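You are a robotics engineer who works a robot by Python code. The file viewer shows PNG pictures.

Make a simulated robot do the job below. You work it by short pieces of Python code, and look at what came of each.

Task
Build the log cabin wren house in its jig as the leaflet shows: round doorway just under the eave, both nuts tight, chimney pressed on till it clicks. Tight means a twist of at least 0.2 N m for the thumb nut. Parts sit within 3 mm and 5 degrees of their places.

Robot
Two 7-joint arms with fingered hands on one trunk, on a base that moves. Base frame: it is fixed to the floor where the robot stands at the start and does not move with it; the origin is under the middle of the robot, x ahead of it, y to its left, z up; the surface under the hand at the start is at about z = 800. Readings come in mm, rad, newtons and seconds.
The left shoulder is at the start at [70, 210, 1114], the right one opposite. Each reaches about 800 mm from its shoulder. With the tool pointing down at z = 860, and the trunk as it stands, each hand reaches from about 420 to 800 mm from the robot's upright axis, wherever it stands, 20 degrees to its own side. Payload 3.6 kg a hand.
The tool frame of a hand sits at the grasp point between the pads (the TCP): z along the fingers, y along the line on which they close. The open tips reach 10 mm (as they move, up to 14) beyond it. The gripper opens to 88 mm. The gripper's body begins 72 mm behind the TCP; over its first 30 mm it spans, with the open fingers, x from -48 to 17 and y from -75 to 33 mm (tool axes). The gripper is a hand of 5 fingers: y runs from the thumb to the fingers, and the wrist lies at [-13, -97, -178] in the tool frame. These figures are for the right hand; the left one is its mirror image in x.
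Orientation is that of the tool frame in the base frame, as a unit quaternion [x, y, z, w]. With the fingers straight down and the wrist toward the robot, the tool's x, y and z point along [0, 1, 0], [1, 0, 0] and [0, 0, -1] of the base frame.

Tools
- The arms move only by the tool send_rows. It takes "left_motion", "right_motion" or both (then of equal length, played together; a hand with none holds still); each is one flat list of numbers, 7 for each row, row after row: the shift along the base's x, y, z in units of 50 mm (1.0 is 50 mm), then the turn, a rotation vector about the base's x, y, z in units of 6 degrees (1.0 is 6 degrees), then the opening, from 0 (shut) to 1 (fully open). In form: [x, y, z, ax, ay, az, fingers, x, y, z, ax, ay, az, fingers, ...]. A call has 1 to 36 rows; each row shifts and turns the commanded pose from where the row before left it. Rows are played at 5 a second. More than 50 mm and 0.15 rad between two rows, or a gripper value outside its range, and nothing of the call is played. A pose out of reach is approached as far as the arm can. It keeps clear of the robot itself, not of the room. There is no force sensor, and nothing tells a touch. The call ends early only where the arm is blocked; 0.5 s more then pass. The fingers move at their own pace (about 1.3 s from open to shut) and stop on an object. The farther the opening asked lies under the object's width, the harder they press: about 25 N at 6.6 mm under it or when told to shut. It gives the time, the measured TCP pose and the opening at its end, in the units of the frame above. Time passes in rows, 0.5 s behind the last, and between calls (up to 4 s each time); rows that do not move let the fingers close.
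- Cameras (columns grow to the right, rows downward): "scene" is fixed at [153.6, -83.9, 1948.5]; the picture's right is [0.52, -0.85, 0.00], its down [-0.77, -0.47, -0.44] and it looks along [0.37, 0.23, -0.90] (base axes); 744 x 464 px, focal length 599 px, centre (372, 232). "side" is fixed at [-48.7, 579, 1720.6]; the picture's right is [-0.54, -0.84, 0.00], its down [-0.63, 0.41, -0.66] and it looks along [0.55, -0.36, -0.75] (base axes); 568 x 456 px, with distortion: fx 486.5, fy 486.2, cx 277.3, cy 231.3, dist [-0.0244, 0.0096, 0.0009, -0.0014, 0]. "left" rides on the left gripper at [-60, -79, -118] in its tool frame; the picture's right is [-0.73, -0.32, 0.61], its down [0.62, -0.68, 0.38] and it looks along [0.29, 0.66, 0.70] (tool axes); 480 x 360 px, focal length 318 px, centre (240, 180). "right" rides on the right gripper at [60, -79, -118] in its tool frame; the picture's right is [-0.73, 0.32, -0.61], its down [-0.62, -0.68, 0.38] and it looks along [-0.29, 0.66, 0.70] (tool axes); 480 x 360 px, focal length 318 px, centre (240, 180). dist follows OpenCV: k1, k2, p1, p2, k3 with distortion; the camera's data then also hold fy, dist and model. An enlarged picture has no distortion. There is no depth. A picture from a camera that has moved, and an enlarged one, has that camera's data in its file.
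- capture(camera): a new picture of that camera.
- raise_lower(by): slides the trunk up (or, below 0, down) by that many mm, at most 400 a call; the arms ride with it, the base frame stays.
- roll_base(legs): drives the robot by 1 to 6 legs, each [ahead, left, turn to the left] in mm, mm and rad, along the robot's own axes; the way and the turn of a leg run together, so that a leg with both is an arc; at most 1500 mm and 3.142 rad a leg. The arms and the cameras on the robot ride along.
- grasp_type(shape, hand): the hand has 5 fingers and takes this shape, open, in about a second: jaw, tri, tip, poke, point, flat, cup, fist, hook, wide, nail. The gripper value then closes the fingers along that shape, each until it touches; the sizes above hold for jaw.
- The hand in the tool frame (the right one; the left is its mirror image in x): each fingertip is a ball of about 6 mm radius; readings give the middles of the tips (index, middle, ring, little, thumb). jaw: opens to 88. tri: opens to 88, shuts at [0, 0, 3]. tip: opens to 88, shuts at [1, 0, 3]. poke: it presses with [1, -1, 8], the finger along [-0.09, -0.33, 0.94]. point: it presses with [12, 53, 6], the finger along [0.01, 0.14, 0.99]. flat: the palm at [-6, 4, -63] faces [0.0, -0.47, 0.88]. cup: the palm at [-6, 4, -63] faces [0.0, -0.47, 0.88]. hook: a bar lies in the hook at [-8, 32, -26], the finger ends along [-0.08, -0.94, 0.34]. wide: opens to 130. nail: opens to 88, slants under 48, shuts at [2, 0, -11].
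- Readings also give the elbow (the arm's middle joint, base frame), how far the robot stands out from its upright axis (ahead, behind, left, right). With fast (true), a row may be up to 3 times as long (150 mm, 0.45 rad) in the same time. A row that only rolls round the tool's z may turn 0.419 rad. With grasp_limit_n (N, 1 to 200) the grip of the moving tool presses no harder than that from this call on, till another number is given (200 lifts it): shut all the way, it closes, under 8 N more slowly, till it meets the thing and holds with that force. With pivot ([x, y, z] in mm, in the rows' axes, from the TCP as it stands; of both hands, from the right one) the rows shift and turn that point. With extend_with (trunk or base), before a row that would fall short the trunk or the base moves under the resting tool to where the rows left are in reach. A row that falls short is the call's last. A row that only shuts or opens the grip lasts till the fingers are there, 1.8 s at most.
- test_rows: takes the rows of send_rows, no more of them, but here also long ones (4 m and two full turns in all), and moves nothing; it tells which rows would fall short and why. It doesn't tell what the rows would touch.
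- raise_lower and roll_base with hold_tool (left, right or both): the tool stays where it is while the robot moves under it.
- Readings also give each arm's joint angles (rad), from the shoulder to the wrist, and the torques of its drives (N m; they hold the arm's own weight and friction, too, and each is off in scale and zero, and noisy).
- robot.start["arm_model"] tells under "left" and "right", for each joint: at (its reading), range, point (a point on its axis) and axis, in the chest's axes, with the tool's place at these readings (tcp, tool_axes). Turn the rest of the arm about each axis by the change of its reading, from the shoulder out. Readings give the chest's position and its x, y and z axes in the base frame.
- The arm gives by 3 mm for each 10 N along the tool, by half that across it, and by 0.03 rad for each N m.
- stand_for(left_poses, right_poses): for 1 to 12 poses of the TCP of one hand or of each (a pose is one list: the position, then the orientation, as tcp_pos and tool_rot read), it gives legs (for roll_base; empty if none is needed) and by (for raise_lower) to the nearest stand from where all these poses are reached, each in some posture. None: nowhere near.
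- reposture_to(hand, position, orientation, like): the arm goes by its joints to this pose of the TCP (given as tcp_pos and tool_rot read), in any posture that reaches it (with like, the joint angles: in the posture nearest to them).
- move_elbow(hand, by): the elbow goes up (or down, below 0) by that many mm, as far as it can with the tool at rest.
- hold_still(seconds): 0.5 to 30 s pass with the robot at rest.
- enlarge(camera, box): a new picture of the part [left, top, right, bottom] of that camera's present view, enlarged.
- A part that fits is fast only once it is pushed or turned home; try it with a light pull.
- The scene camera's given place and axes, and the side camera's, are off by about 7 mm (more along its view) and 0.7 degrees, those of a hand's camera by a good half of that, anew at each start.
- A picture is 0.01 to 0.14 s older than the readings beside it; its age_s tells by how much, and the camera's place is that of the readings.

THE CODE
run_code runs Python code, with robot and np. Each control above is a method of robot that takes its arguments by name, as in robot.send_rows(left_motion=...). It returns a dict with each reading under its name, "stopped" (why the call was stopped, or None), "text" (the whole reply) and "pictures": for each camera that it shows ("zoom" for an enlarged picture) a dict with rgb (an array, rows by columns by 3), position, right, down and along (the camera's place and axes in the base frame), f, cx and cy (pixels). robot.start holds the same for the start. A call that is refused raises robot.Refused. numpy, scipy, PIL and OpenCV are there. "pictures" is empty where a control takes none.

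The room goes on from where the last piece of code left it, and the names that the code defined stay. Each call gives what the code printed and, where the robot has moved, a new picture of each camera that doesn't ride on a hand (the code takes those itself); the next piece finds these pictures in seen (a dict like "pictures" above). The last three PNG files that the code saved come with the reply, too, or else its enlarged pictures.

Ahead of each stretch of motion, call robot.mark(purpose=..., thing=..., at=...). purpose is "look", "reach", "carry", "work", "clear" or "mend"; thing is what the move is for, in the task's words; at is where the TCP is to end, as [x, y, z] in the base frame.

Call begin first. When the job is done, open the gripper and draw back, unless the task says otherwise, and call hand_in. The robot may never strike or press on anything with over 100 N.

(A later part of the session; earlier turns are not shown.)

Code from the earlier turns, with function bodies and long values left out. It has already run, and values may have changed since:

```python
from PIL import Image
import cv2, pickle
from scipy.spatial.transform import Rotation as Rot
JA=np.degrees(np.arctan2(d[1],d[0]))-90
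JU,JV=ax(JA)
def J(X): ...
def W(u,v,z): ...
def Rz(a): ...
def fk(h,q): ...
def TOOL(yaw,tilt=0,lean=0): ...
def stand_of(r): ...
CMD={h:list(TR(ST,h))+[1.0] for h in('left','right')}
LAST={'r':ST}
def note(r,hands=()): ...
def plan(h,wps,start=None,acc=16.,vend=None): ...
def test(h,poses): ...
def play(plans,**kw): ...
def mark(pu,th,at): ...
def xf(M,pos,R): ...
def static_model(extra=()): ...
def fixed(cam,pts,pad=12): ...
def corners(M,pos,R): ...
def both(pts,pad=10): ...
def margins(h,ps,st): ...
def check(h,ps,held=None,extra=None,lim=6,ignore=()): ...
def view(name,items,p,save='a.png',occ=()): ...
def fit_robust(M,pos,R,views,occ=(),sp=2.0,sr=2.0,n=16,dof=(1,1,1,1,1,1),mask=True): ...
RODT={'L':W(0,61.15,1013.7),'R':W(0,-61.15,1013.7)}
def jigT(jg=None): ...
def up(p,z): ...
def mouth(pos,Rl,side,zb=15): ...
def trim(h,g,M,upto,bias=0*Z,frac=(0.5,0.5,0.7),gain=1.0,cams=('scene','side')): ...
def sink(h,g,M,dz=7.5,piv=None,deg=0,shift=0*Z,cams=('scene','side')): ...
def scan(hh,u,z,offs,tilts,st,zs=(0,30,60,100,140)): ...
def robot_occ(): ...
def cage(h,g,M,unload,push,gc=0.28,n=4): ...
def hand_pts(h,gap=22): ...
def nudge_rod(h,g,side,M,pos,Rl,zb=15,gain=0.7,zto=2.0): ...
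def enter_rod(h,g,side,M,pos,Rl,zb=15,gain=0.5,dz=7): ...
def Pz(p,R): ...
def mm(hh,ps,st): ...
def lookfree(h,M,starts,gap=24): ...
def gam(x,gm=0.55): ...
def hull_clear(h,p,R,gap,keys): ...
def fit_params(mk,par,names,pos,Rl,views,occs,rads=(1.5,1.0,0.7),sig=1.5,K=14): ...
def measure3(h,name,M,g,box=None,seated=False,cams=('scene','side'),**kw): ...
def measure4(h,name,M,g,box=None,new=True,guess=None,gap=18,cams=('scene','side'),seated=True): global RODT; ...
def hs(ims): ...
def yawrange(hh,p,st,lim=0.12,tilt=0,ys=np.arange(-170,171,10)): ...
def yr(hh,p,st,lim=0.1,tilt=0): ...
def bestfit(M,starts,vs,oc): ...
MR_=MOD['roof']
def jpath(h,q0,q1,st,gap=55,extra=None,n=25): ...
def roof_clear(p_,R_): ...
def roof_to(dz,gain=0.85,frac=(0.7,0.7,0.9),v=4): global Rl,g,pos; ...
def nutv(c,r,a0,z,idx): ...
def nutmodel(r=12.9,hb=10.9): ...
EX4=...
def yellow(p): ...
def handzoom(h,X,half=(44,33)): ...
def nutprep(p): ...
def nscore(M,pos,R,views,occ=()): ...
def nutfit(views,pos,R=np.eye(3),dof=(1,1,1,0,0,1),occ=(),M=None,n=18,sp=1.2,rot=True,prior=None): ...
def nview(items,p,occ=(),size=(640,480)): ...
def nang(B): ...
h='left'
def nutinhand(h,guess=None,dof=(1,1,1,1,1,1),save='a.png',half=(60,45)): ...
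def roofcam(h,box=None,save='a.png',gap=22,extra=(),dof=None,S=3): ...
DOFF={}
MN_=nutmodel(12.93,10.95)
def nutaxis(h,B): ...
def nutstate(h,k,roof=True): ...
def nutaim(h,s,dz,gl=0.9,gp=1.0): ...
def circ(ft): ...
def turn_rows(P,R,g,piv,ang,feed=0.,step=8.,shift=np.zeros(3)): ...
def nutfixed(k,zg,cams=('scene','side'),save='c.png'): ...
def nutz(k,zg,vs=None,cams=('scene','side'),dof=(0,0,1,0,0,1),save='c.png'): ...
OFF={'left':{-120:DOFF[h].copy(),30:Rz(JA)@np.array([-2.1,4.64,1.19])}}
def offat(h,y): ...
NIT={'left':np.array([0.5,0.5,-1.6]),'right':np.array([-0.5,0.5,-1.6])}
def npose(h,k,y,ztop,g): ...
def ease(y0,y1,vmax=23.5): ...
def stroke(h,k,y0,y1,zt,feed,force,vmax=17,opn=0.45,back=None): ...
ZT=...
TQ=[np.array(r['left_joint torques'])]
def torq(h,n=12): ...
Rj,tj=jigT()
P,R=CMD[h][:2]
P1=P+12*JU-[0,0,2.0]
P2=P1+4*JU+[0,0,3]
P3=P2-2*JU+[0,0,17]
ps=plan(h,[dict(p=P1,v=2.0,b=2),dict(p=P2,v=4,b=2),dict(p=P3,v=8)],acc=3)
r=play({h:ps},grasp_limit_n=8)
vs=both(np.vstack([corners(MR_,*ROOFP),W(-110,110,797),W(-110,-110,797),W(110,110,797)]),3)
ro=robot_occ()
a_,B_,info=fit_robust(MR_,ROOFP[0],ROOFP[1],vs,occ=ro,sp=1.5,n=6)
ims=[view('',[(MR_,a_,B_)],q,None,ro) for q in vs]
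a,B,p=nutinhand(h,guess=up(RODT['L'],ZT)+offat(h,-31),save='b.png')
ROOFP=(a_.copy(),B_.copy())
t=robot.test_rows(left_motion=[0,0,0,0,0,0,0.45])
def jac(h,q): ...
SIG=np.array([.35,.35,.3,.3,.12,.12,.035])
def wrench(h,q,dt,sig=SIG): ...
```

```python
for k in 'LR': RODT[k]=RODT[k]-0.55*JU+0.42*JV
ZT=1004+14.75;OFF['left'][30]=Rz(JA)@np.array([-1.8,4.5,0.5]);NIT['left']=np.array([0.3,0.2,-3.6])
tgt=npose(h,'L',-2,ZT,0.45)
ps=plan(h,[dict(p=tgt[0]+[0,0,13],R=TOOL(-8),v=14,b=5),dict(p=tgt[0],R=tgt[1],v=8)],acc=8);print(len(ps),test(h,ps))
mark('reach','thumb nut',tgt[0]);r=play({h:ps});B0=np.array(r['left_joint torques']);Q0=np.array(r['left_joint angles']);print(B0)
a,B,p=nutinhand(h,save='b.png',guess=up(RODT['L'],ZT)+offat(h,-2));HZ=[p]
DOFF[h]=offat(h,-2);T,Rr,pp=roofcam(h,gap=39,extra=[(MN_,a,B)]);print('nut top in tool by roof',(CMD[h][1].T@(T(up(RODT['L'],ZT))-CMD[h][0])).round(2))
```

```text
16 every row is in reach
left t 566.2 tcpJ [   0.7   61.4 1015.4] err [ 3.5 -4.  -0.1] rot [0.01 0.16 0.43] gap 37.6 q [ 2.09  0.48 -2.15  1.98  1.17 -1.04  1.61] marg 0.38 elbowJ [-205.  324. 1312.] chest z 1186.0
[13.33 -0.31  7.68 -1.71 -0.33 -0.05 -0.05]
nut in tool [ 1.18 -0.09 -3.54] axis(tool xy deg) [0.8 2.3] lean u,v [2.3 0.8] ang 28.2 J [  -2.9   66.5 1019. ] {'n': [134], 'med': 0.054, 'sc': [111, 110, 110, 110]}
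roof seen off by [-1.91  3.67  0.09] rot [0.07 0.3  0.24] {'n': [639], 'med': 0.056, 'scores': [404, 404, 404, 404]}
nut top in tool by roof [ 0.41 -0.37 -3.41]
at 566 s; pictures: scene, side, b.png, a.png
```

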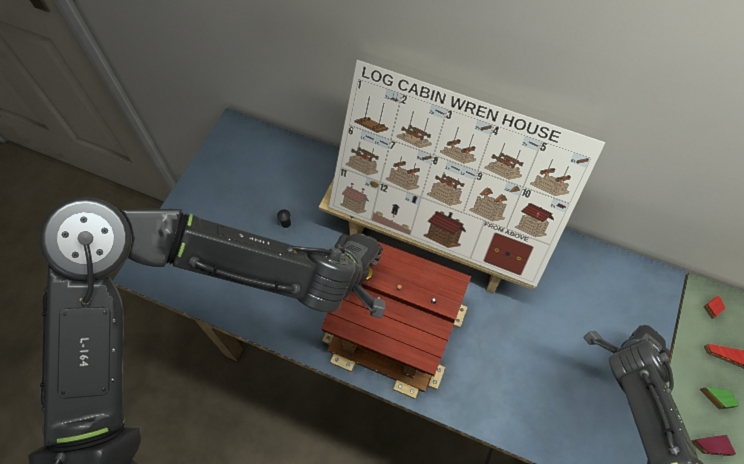

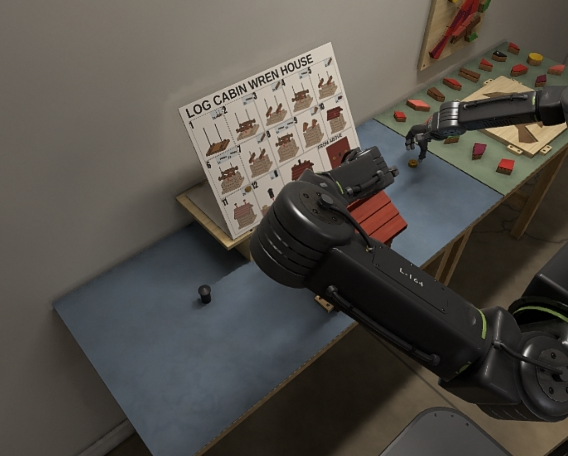

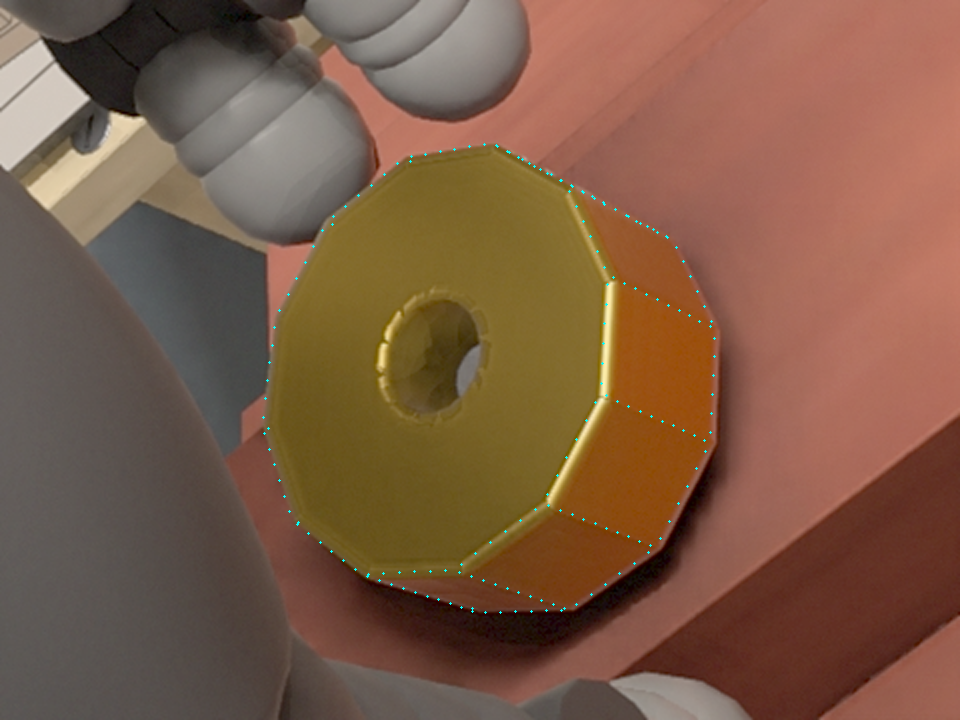

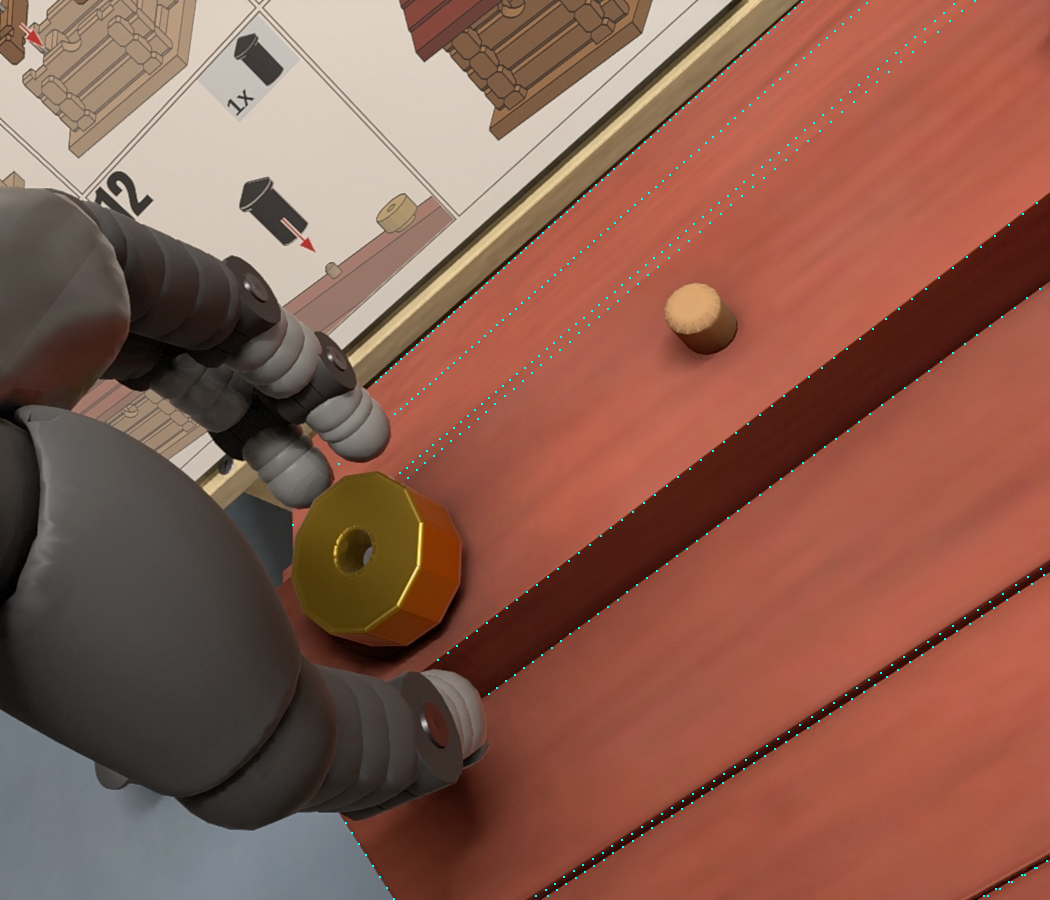

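```python
def twist(h,k,y0,y1,ys,g,force,close=False,side=0.06,down=1.0,step=5):
    ps=[]
    if close: ps.append((CMD[h][0],CMD[h][1],g))
    for y in ease(y0,y1,step):
        P,R,_=npose(h,k,y,ZT,g);d=ys-y;ps.append((P+side*d*R[:,0]-[0,0,down*min(1,d/10)],R,g))
    mark('work','thumb nut',ps[-1][0]);r=play({h:ps},grasp_limit_n=force);t=np.array(r[h+'_joint torques']);print(np.array(r[h+'_fingertips'])[[0,1,4]].tolist(),t);return r,t
def base1(y): return B0+(TQ[3]-B0)*(y+2)/(-29)
r,t1=twist(h,'L',-2,-26,-2,0.15,18,close=True);print(wrench(h,r['left_joint angles'],t1-base1(-26)))
a,B,p=nutinhand(h,save='b.png',guess=CMD[h][0]+CMD[h][1]@NIT[h]);HZ.append(p)
o=nutz('L',ZT,dof=(1,1,0,0,0,1),cams=('scene',))
```

```text
left t 568.7 tcpJ [   1.8   63.1 1017.1] err [ 3.9 -2.9  2.7] rot [-0.4  -0.47  0.63] gap 8.9 q [ 2.09  0.59 -2.18  1.97  1.22 -0.74  1.14] marg 0.39 elbowJ [-215.  355. 1306.] chest z 1188.3
[[-8.2, 14.1, 4.1], [7.2, 8.7, 2.9], [2.3, -11.8, 2.0]] [ 9.08 -2.65  6.36  1.56  0.74  1.5   0.06]
(array([-6.47,  0.55,  9.36, -0.02, -0.08,  0.13]), array([0.5 , 0.99, 0.81, 0.08, 0.07, 0.06]), array([-0.1 ,  0.77, -0.13, -0.  ,  0.04,  0.18, -0.  ]))
nut in tool [ -1.81  -4.31 -12.03] axis(tool xy deg) [-0.9  0.2] lean u,v [-0.2 -0.9] ang 8.8 J [  -6.8   66.3 1026.4] {'n': [118], 'med': 0.068, 'sc': [45, 44, 42, 39]}
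nut top above ridge 14.75 ang 12.7 uv [-0.99 60.53] ['14.75/13/48'] {'n': [81], 'med': 0.133, 'sc': [48, 48, 48, 48]} lean [0. 0.]
at 572 s; pictures: scene, side, b.png, c.png
```

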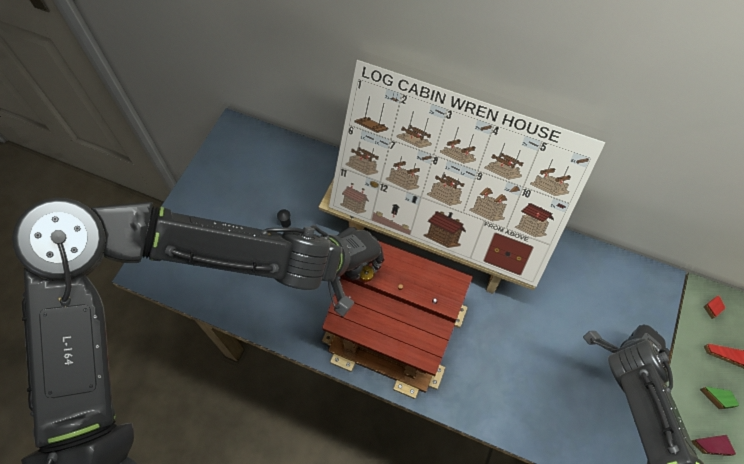

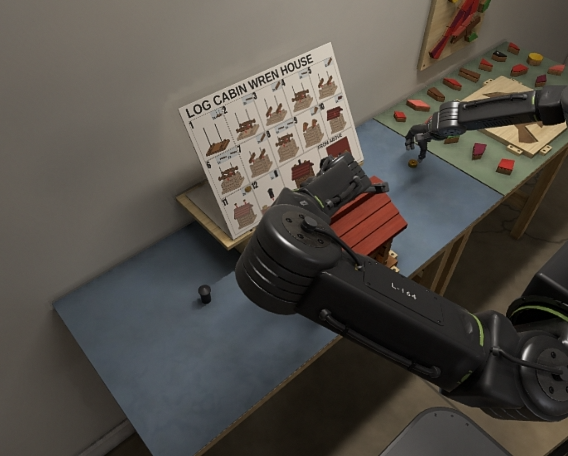

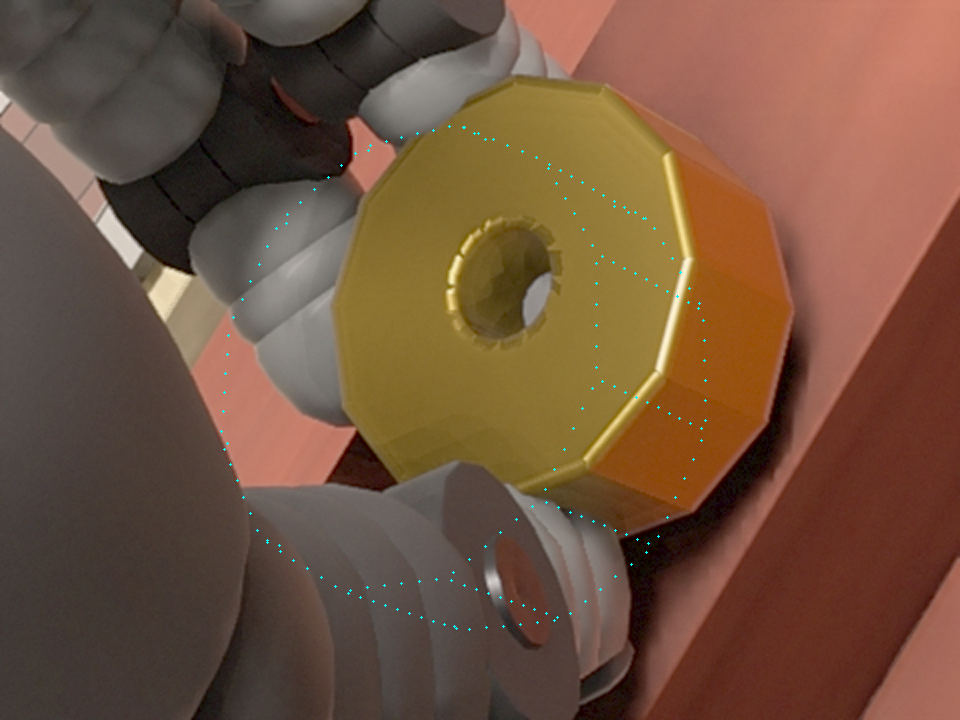

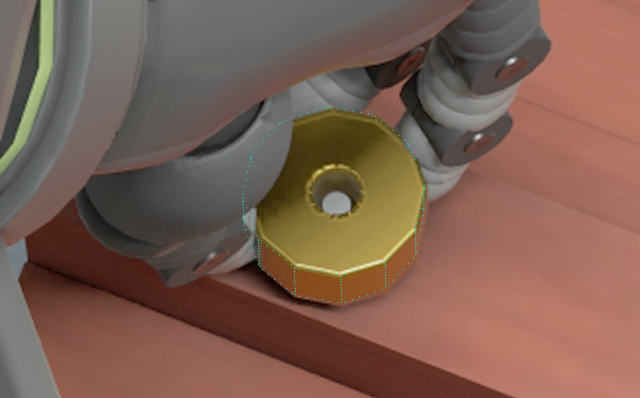

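```python
a,B,p=nutinhand(h,save='a.png',guess=CMD[h][0]+CMD[h][1]@np.array([-5,0,-2.]));HZ.append(p)
o=nutz('L',ZT,dof=(1,1,0,0,0,1),cams=('scene',),save=None)
P,R=CMD[h][:2];mark('work','thumb nut',P);r=play({h:[(P,R,0.45)]});B1=np.array(r['left_joint torques']);print(B1,np.array(r[h+'_fingertips'])[[0,1,4]].tolist())
print(wrench(h,r['left_joint angles'],t1-B1))
a,B,p=nutinhand(h,save='b.png',guess=CMD[h][0]+CMD[h][1]@np.array([-1,0,-4.]));HZ.append(p)
o=nutz('L',ZT,dof=(1,1,0,0,0,1),cams=('scene',))
```

```text
nut in tool [-3.74  1.3  -2.49] axis(tool xy deg) [1.  1.2] lean u,v [1.5 0.4] ang 10.1 J [  -2.6   62.1 1016.9] {'n': [133], 'med': 0.08, 'sc': [99, 95, 94, 90]}
nut top above ridge 14.75 ang 13.1 uv [-0.89 60.59] ['14.75/13/52'] {'n': [84], 'med': 0.151, 'sc': [52, 50, 50, 49]} lean [0. 0.]
left t 581.7 tcpJ [   1.3   63.  1014. ] err [ 3.4 -3.  -0.4] rot [-0.1  -0.31  0.63] gap 38.1 q [ 2.08  0.59 -2.18  1.97  1.22 -0.74  1.14] marg 0.39 elbowJ [-215.  354. 1305.] chest z 1188.7
[13.92 -0.55  7.69 -1.49 -0.24  0.33 -0.02] [[-8.3, 26.0, 3.1], [8.1, 25.6, 3.8], [0.3, -25.4, 3.3]]
(array([-6.75,  1.03,  9.44, -0.01, -0.1 ,  0.14]), array([0.5 , 0.99, 0.81, 0.08, 0.07, 0.06]), array([-0.21,  0.91, -0.05, -0.07,  0.08,  0.19, -0.  ]))
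nut in tool [-2.04  1.21 -5.56] axis(tool xy deg) [2.5 1. ] lean u,v [2.  1.8] ang 10.4 J [  -1.9   63.7 1019.9] {'n': [122], 'med': 0.061, 'sc': [101, 100, 100, 100]}
nut top above ridge 14.75 ang 12.4 uv [-0.91 60.5 ] ['14.75/12/66'] {'n': [106], 'med': 0.113, 'sc': [66, 66, 64, 64]} lean [0. 0.]
at 582 s; pictures: scene, side, a.png, b.png, c.png
```

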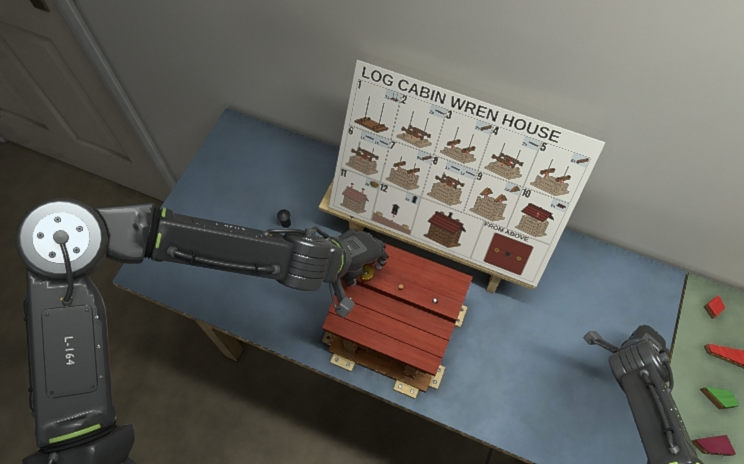

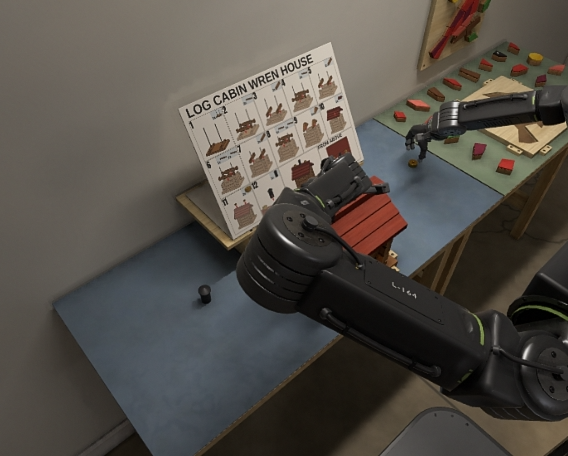

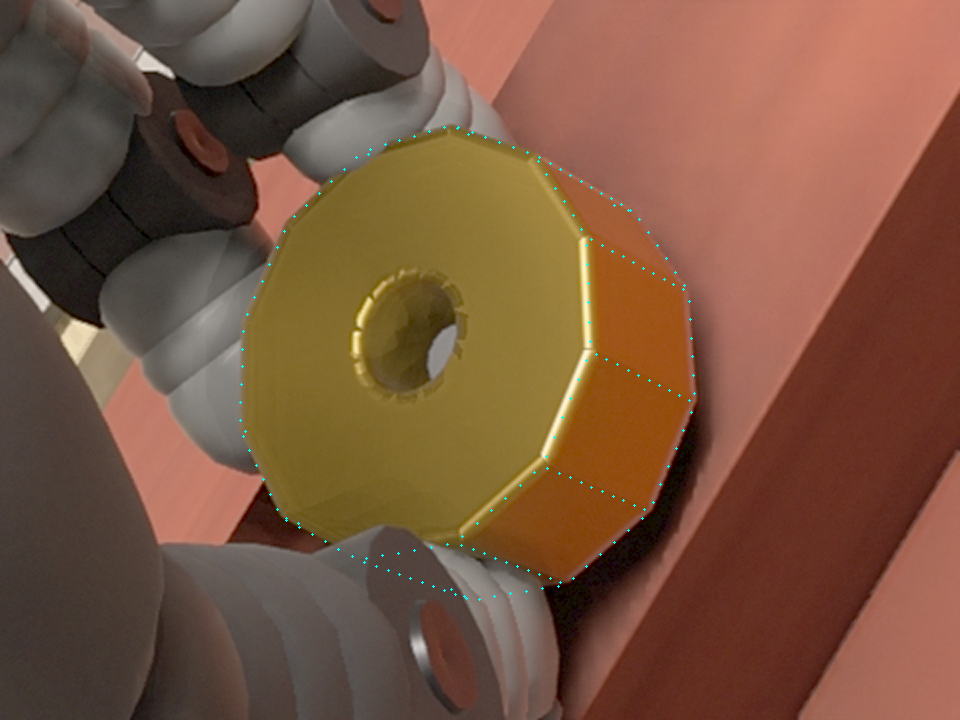

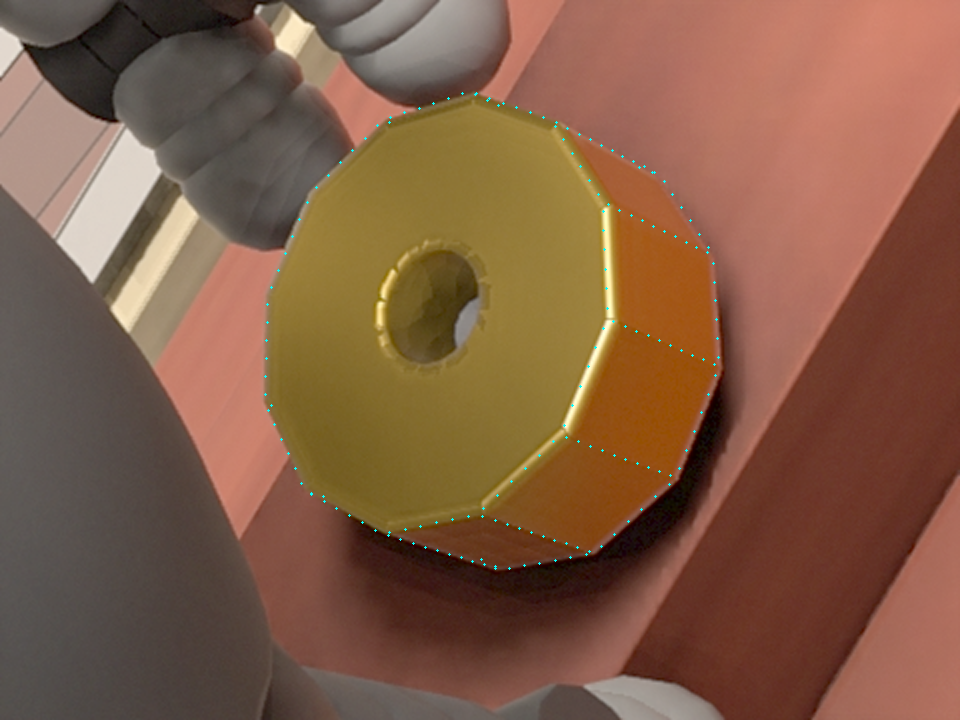

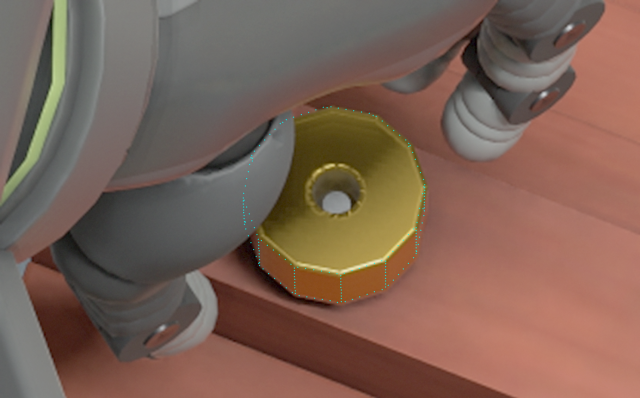

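```python
print(wrench(h,[2.12,0.51,-2.19,1.98,1.18,-0.91,1.47],TQ[1]-(B0+(B1-B0)*9/24)))
st=stand_of(LAST['r'])
for hh,k in(('left','L'),('right','R')):
    print(hh,'yaw:  ',' '.join('%5d'%y for y in range(-150,151,30)))
    for lean in(-75,-60,-45,-30,0,30,45,60,75):
        print('   lean %4d'%lean,' '.join('%5.2f'%mm(hh,[Pz(up(RODT[k],1015),TOOL(y,0,lean))],st) for y in range(-150,151,30)))
```

```text
(array([-2.83,  0.32, -1.21, -0.01, -0.09,  0.17]), array([0.56, 0.9 , 0.79, 0.08, 0.07, 0.06]), array([ 0.24,  0.77, -0.38,  0.18, -0.01,  0.21,  0.01]))
left yaw:    -150  -120   -90   -60   -30     0    30    60    90   120   150
   lean  -75 -1.00 -1.00 -1.00 -0.12  0.49  0.56  0.29 -0.14 -0.08 -0.26 -0.67
   lean  -60 -1.00 -1.00 -1.00  0.06  0.58  0.50  0.25  0.01  0.03 -0.13 -0.54
   lean  -45 -1.00 -1.00 -0.36  0.23  0.71  0.46  0.28  0.11  0.07 -0.07 -0.43
   lean  -30 -1.00 -0.53 -0.01  0.41  0.72  0.46  0.31 -0.02  0.01 -0.08 -0.36
   lean    0 -0.13  0.18  0.51  0.65  0.56  0.36  0.22  0.11 -0.03 -0.20 -0.37
   lean   30  0.20  0.57  0.54  0.42  0.29  0.18  0.03 -0.17 -0.50 -0.74 -0.59
   lean   45  0.29  0.64  0.38  0.33  0.17  0.10 -0.12 -0.47 -1.00 -1.00 -1.00
   lean   60  0.30  0.55  0.29  0.18  0.09 -0.02 -0.29 -1.00 -1.00 -1.00 -1.00
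   lean   75  0.25  0.52  0.26  0.06 -0.05 -0.13 -0.49 -1.00 -1.00 -1.00 -1.00
right yaw:    -150  -120   -90   -60   -30     0    30    60    90   120   150
   lean  -75 -1.00 -1.00 -1.00 -1.00 -0.53 -0.16 -0.05  0.03  0.27  0.52  0.26
   lean  -60 -1.00 -1.00 -1.00 -1.00 -0.33 -0.04  0.10  0.17  0.30  0.55  0.34
   lean  -45 -1.00 -1.00 -1.00 -0.53 -0.11  0.08  0.18  0.35  0.39  0.64  0.31
   lean  -30 -0.62 -1.00 -0.55 -0.20  0.02  0.20  0.32  0.44  0.55  0.59  0.20
   lean    0 -0.40 -0.23 -0.02  0.10  0.25  0.38  0.57  0.65  0.52  0.19 -0.13
   lean   30 -0.41 -0.08  0.00 -0.03  0.31  0.47  0.73  0.42  0.01 -1.00 -1.00
   lean   45 -0.48 -0.07  0.07  0.12  0.27  0.47  0.74  0.26 -0.35 -1.00 -1.00
   lean   60 -0.59 -0.15  0.02  0.00  0.27  0.50  0.61  0.09 -1.00 -1.00 -1.00
   lean   75 -0.73 -0.28 -0.09 -0.12  0.30  0.56  0.53 -0.09 -1.00 -1.00 -1.00
at 582 s; pictures: none, as the robot has not moved
```

```python
RODT['L']=W(-0.95,60.55,1013.7)
def spose(h,k,yaw,lean,dz=0.,g=0.5):
    R=TOOL(yaw,0,lean);return (up(RODT[k],1004.2+9.0+dz)+SO[h]-R@SC[h],R,g)
SO={'left':Rz(JA)@np.array([-1.5,3.2,0.]),'right':np.zeros(3)};SC={'left':np.array([-0.7,0,3.]),'right':np.array([0.7,0,3.])}
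P,R=CMD[h][:2];P1=P+[0,0,24];tg=spose(h,'L',11.5,-55,22)
ps1=plan(h,[dict(p=P1,v=14)],acc=10)
ps2=plan(h,[dict(p=tg[0],R=tg[1],g=0.5)],start=[P1,R,1.0])
ps3=[spose(h,'L',11.5,-55,0)]+[spose(h,'L',y,-55,0,0.2) for y in range(5,-41,-7)]
print(check(h,ps1+ps2+ps3,extra=EX4));print(margins(h,ps2+ps3,st))
```

```text
23 rows; every row is in reach ; near {'rodL': (4, 'fing'), 'ridge': (0, 'fing'), 'roof1': (15, 'ring'), 'roof2': (32, 'ring')} margin 0.34
False
0.54/110/j6 0.53/110/j4 0.51/102/j4 0.49/95/j4 0.46/88/j4 0.43/80/j4 0.41/72/j4 0.38/65/j4 0.36/58/j4 0.35/50/j4 0.34/50/j4 0.36/50/j4 0.43/50/j4 0.50/58/j4 0.59/65/j4 0.68/72/j4 0.76/80/j6 0.64/80/j6 0.51/80/j6
at 582 s; pictures: scene, side
```

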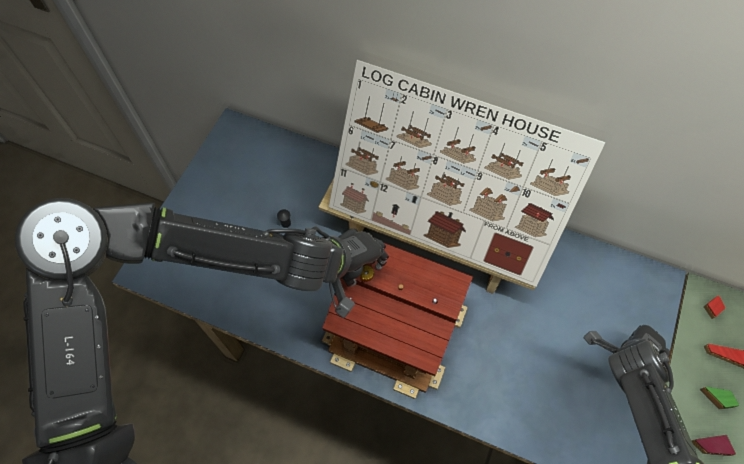

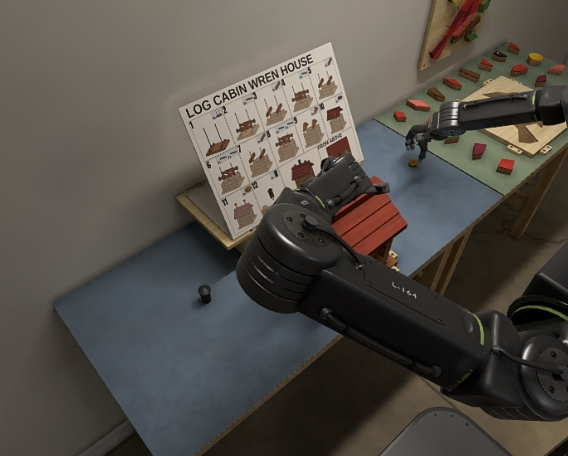

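```python
mark('reach','thumb nut',tg[0])
r=play({h:ps1})
r=note(robot.grasp_type(shape='tip',hand='left'));CMD[h][2]=1.0;print(r['left_fingertips'],r['left_finger_gap'])
ft=np.array(r['left_fingertips'])
for y in(11.5,-40):
    P_,R_,_=spose(h,'L',y,-55);print(y,J(P_-SO[h]+ft@R_.T).round(0).tolist())
```

```text
left t 582.9 tcpJ [   0.4   62.6 1039.5] err [ 2.5 -3.4  1.1] rot [-0.1  -0.31  0.63] gap 38.1 q [ 2.13  0.6  -2.15  1.96  1.3  -0.77  1.08] marg 0.42 elbowJ [-221.  357. 1316.] chest z 1188.7
[[-0.8, 46.7, 2.8], [7.2, -2.7, -37.6], [20.8, -6.3, -46.2], [31.1, -5.5, -52.0], [0.1, -49.0, 1.3]] 83.5
11.5 [[45.0, 70.0, 1013.0], [-11.0, 97.0, 1030.0], [-18.0, 111.0, 1024.0], [-19.0, 121.0, 1019.0], [-49.0, 53.0, 1014.0]]
-40 [[35.0, 31.0, 1013.0], [21.0, 91.0, 1030.0], [28.0, 105.0, 1024.0], [36.0, 113.0, 1019.0], [-37.0, 93.0, 1014.0]]
at 584 s; pictures: scene, side
```

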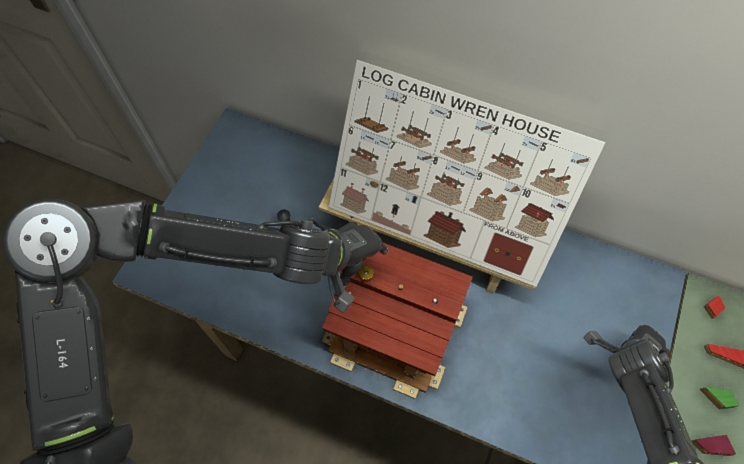

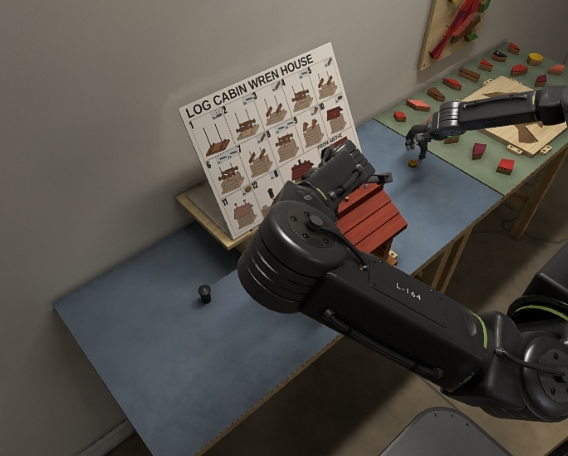

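```python
r=play({h:ps2});print(r['left_fingertips'],r['left_joint torques'])
p=robot.capture(camera=h)['pictures'][h];Image.fromarray(gam(p['rgb'])).resize((960,720),Image.BICUBIC).save('c.png')
DOFF[h]=SO[h]-1.8*JV
X=up(RODT['L'],ZT)+SO[h];a,B,p=nutinhand(h,save='b.png',guess=X)
T,Rr,pp=roofcam(h,box=[60,0,480,360],gap=43,extra=[(MN_,a,B)])
print('nut by roof',J(T(ROOFP[0]+61.1*JV+[0,0,14.55])).round(2),' expected',J(X).round(2))
```

```text
left t 586.6 tcpJ [   1.5   64.  1035.9] err [ 4.5 -2.6 -0.4] rot [0.05 0.44 0.38] gap 43.5 q [ 1.61  1.   -1.79  2.17  0.52 -0.61  2.32] marg 0.34 elbowJ [-263.  448. 1180.] chest z 1181.5
[[0.5, 28.5, 2.5], [6.7, -3.7, -38.5], [20.8, -6.3, -46.2], [29.6, -7.1, -52.3], [0.0, -28.7, 2.0]] [11.24, 0.47, 8.43, 0.04, -0.36, 0.57, -0.06]
nut in tool [14.72  0.35 19.27] axis(tool xy deg) [-46.7   0.7] lean u,v [0.6 0.5] ang 9.7 J [  -1.2   59.4 1013.2] {'n': [144], 'med': 0.088, 'sc': [107, 105, 105, 104]}
roof seen off by [-1.43 -1.07 -2.09] rot [ 0.12  0.31 -0.22] {'n': [685], 'med': 0.051, 'scores': [487, 484, 483, 483]}
nut by roof [  -2.28   60.61 1016.81]  expected [  -2.45   63.75 1018.75]
at 587 s; pictures: scene, side, c.png, b.png, a.png
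```

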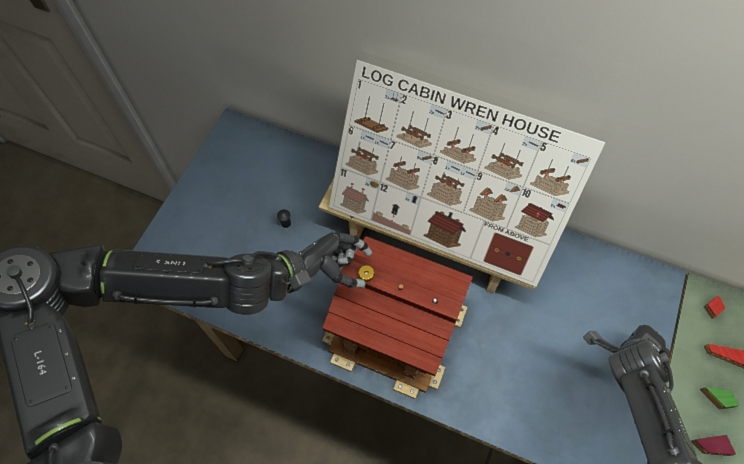

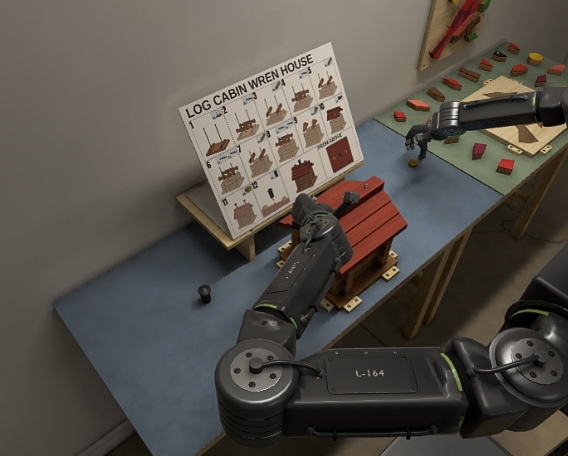

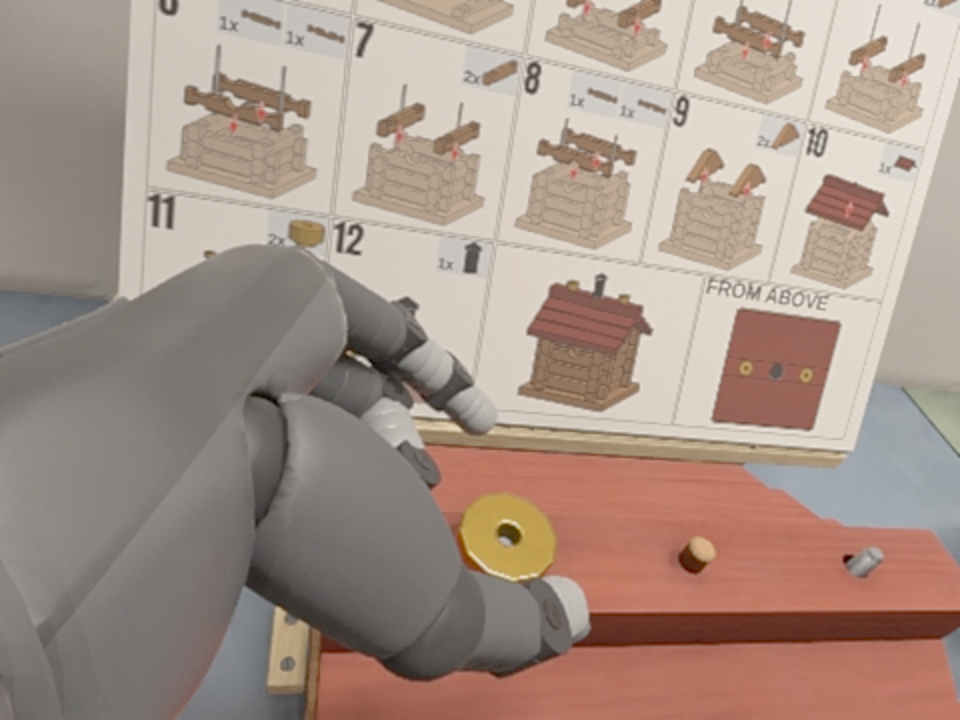

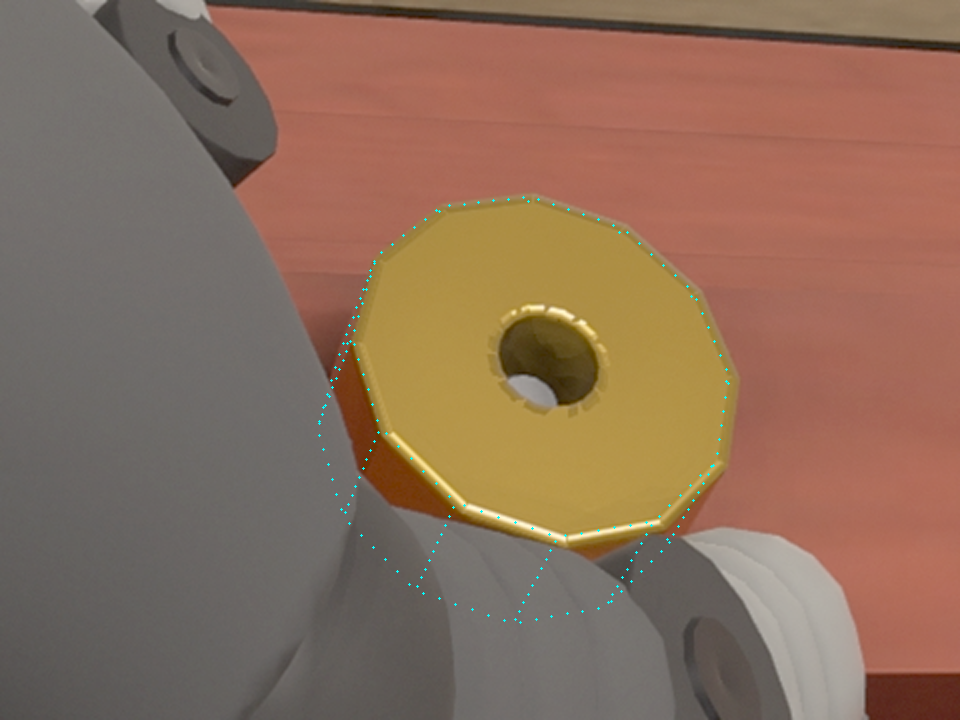

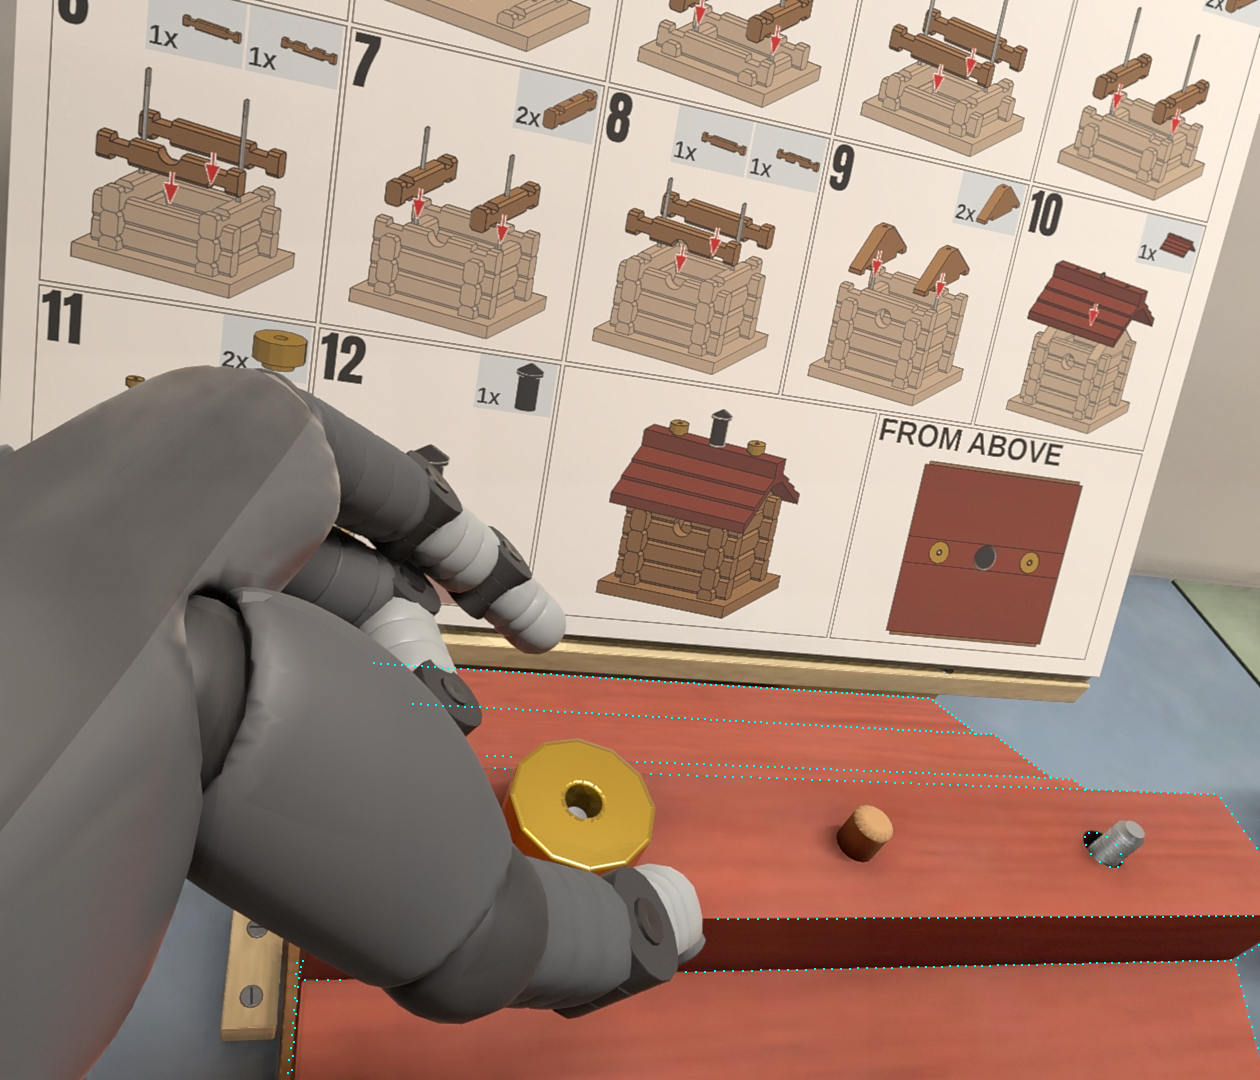

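```python
SO['left']=Rz(JA)@np.array([-1.33,0.06,-1.7]);SC['left']=np.array([0.2,0,2.6])
tg=spose(h,'L',11,-55,0,0.46);mark('reach','thumb nut',tg[0])
r=play({h:plan(h,[dict(p=tg[0],R=tg[1],g=0.46,v=9)],acc=6)});B0=np.array(r['left_joint torques']);print(r['left_fingertips'],B0)
def sidelook(h,k,save='a.png',gap=30):
    P,R=CMD[h][:2];sg=1 if k=='L' else -1
    T,Rr,pp=roofcam(h,box=[60,100,480,360] if h=='left' else [0,100,420,360],gap=gap,save=save,extra=[(MN_,up(RODT[k],ZT)+SO[h],np.eye(3))])
    top=T(ROOFP[0]+sg*61.1*JV+[0,0,14.55]);p=handzoom(h,top-[0,0,3],(60,45))
    a,B,info=nutfit([p],top,Rr,dof=(1,1,0,0,0,1),sp=0.6,n=12);ang=(nang(B)-np.degrees(Rot.from_matrix(Rr).as_rotvec()[2]))%30
    Image.fromarray(nview([(MN_,a,B)],p,size=(960,720))).save('b.png')
    ft=np.array(LAST['r'][h+'_fingertips'])[[0,4]];Rh=Rz(JA+np.degrees(np.arctan2(*(Rz(JA).T@R[:,1])[1::-1])))
    print('nut top',J(a).round(2),'ang on roof %.1f'%ang,info['sc'][0],'| tips from nut top (along pinch, across, z)',((P+ft@R.T-a)@Rh).round(1).tolist());return a,ang
a,ang0=sidelook(h,'L',gap=40)
```

```text
left t 588.2 tcpJ [  -0.1   64.7 1016. ] err [2.6 2.1 2.8] rot [0.46 0.4  0.44] gap 41.4 q [ 1.54  0.98 -1.78  2.15  0.45 -0.6   2.33] marg 0.36 elbowJ [-263.  446. 1168.] chest z 1180.5
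[[0.4, 25.8, 3.3], [6.7, -3.7, -38.5], [20.8, -6.3, -46.2], [30.5, -7.5, -51.7], [-0.4, -27.2, 1.2]] [ 9.02 -1.37  6.11  1.15  0.03  1.12  0.04]
roof seen off by [-0.7  -4.48 -3.69] rot [ 0.05  0.26 -0.67] {'n': [517], 'med': 0.038, 'scores': [385, 385, 374, 374]}
nut top [  -2.28   57.62 1015.13] ang on roof 11.3 100 | tips from nut top (along pinch, across, z) [[26.4, 2.5, -4.2], [-26.6, 3.7, -2.3]]
at 588 s; pictures: scene, side, a.png, b.png
```

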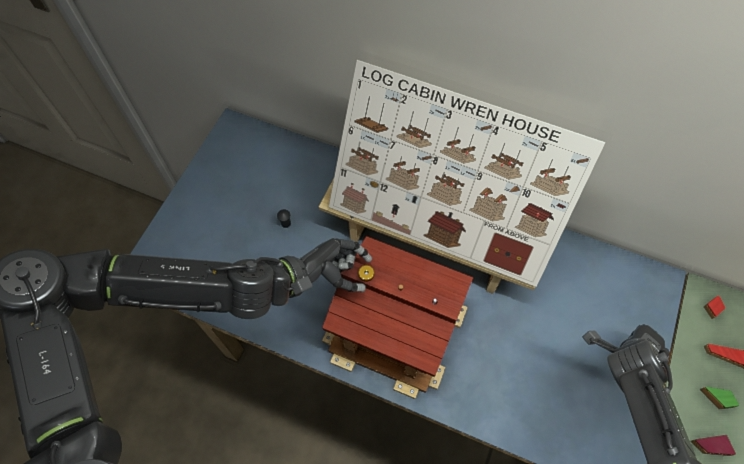

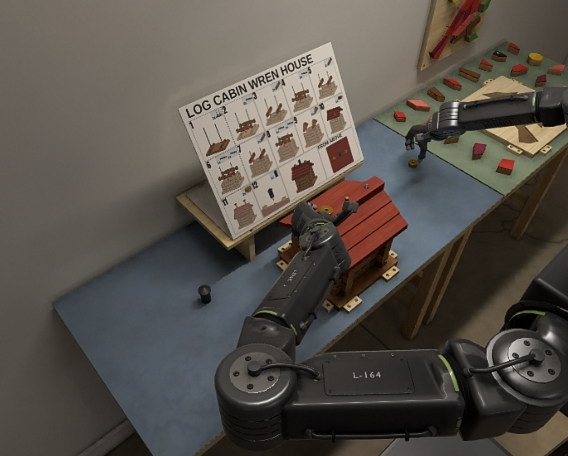

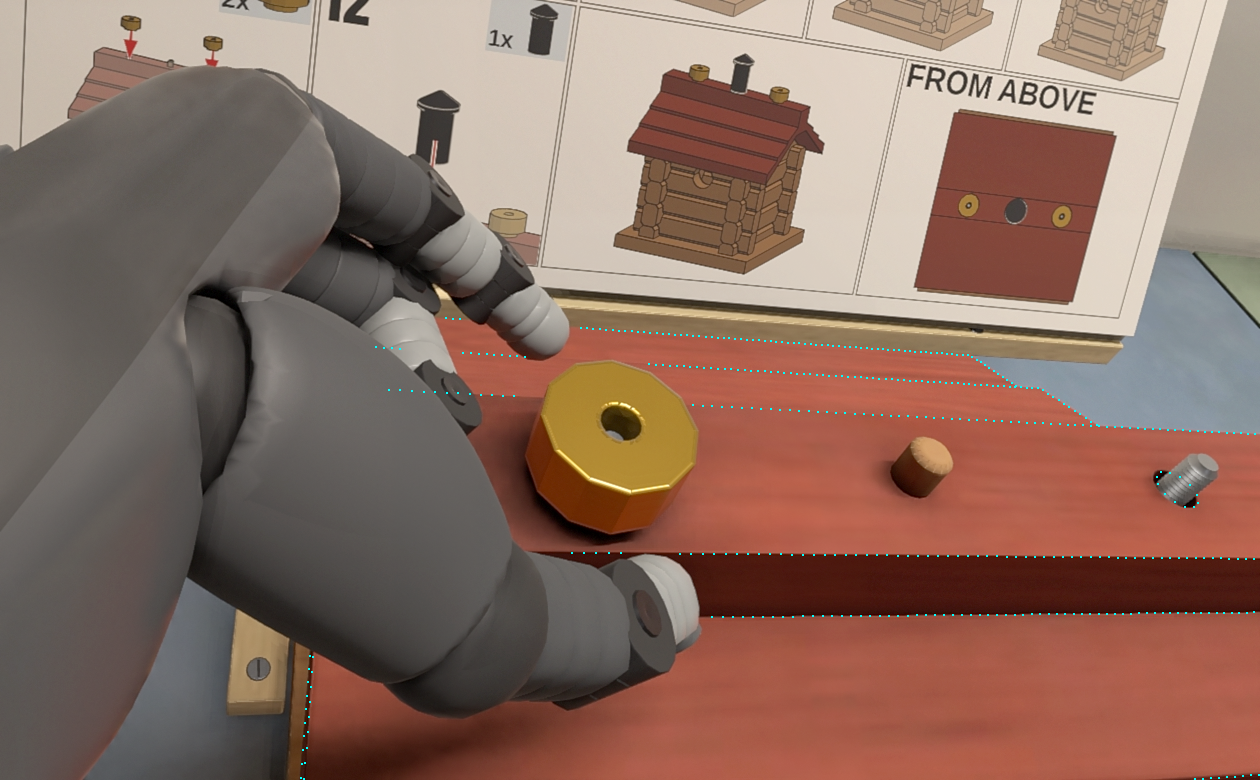

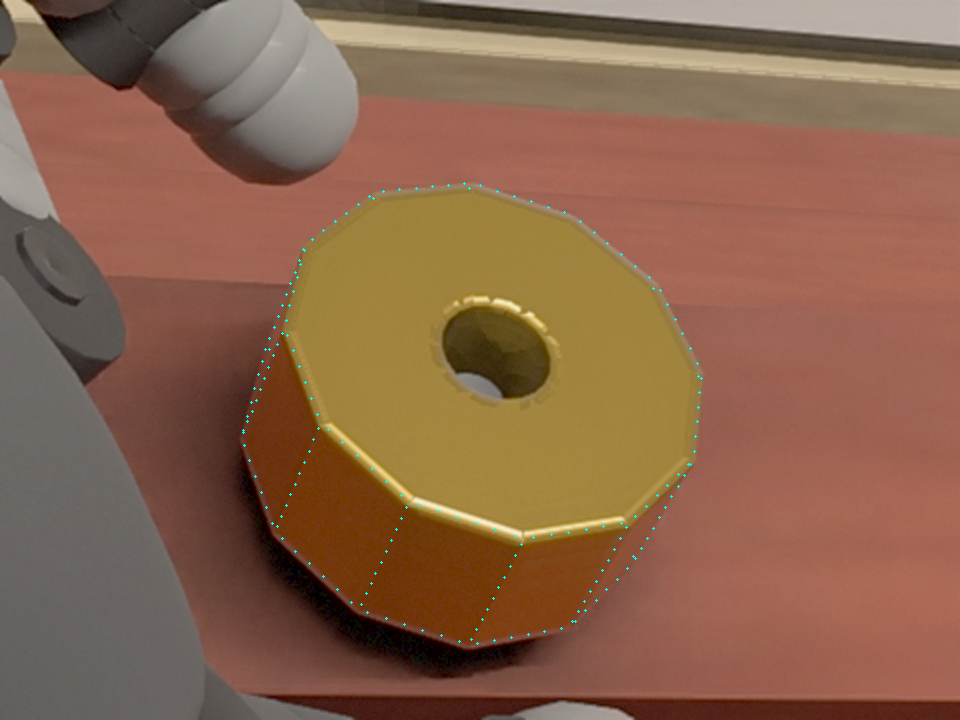

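```python
q=r['left_joint angles'];dt=B0-np.array([11.24,0.47,8.43,0.04,-0.36,0.57,-0.06]);Jm=jac(h,q)
w=np.linalg.lstsq(Jm/SIG[:,None],dt/SIG,rcond=None)[0];R=CMD[h][1];print('F tool',w[:3].round(1),'M',w[3:].round(2),'F jig',(Rz(JA).T@R@w[:3]).round(1),'nearest point on line',(np.cross(w[:3],w[3:])/(w[:3]@w[:3])*1000).round(0))
vs=[fixed(c,np.array([W(0,100,1010)]),40) for c in('scene','side')]
Image.fromarray(np.hstack([cv2.copyMakeBorder(gam(q['rgb']),0,464-q['rgb'].shape[0],0,0,0) for q in vs])).save('a.png')
P=CMD[h][0]-Rz(JA)@np.array([-1.33,-2.9,-3.6])
for k,v in hand_pts(h,41).items():
    X=J(P+v@R.T);m=(abs(X[:,0])<17)&(X[:,1]<107)
    print(k,'lowest',X[X[:,2].argmin()].round(0),'over ridge',X[m][X[m][:,2].argmin()].round(0) if m.any() else None)
```

```text
F tool [ 3.1 -1.3  6.4] M [-0.05 -0.67  0.19] F jig [-0.6 -3.7 -6.2] nearest point on line [ 78. -17. -41.]
flange lowest [ -80.  165. 1042.] over ridge None
palm lowest [   1.  139. 1012.] over ridge [   8.  104. 1063.]
cam lowest [ -95.  120. 1121.] over ridge None
brk lowest [ -95.  143. 1102.] over ridge None
thumb lowest [ -28.   59. 1008.] over ridge None
fing lowest [  27.   73. 1002.] over ridge [  17.  106. 1029.]
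ring lowest [   9.  120. 1000.] over ridge [  11.  106. 1013.]
at 588 s; pictures: a.png
```

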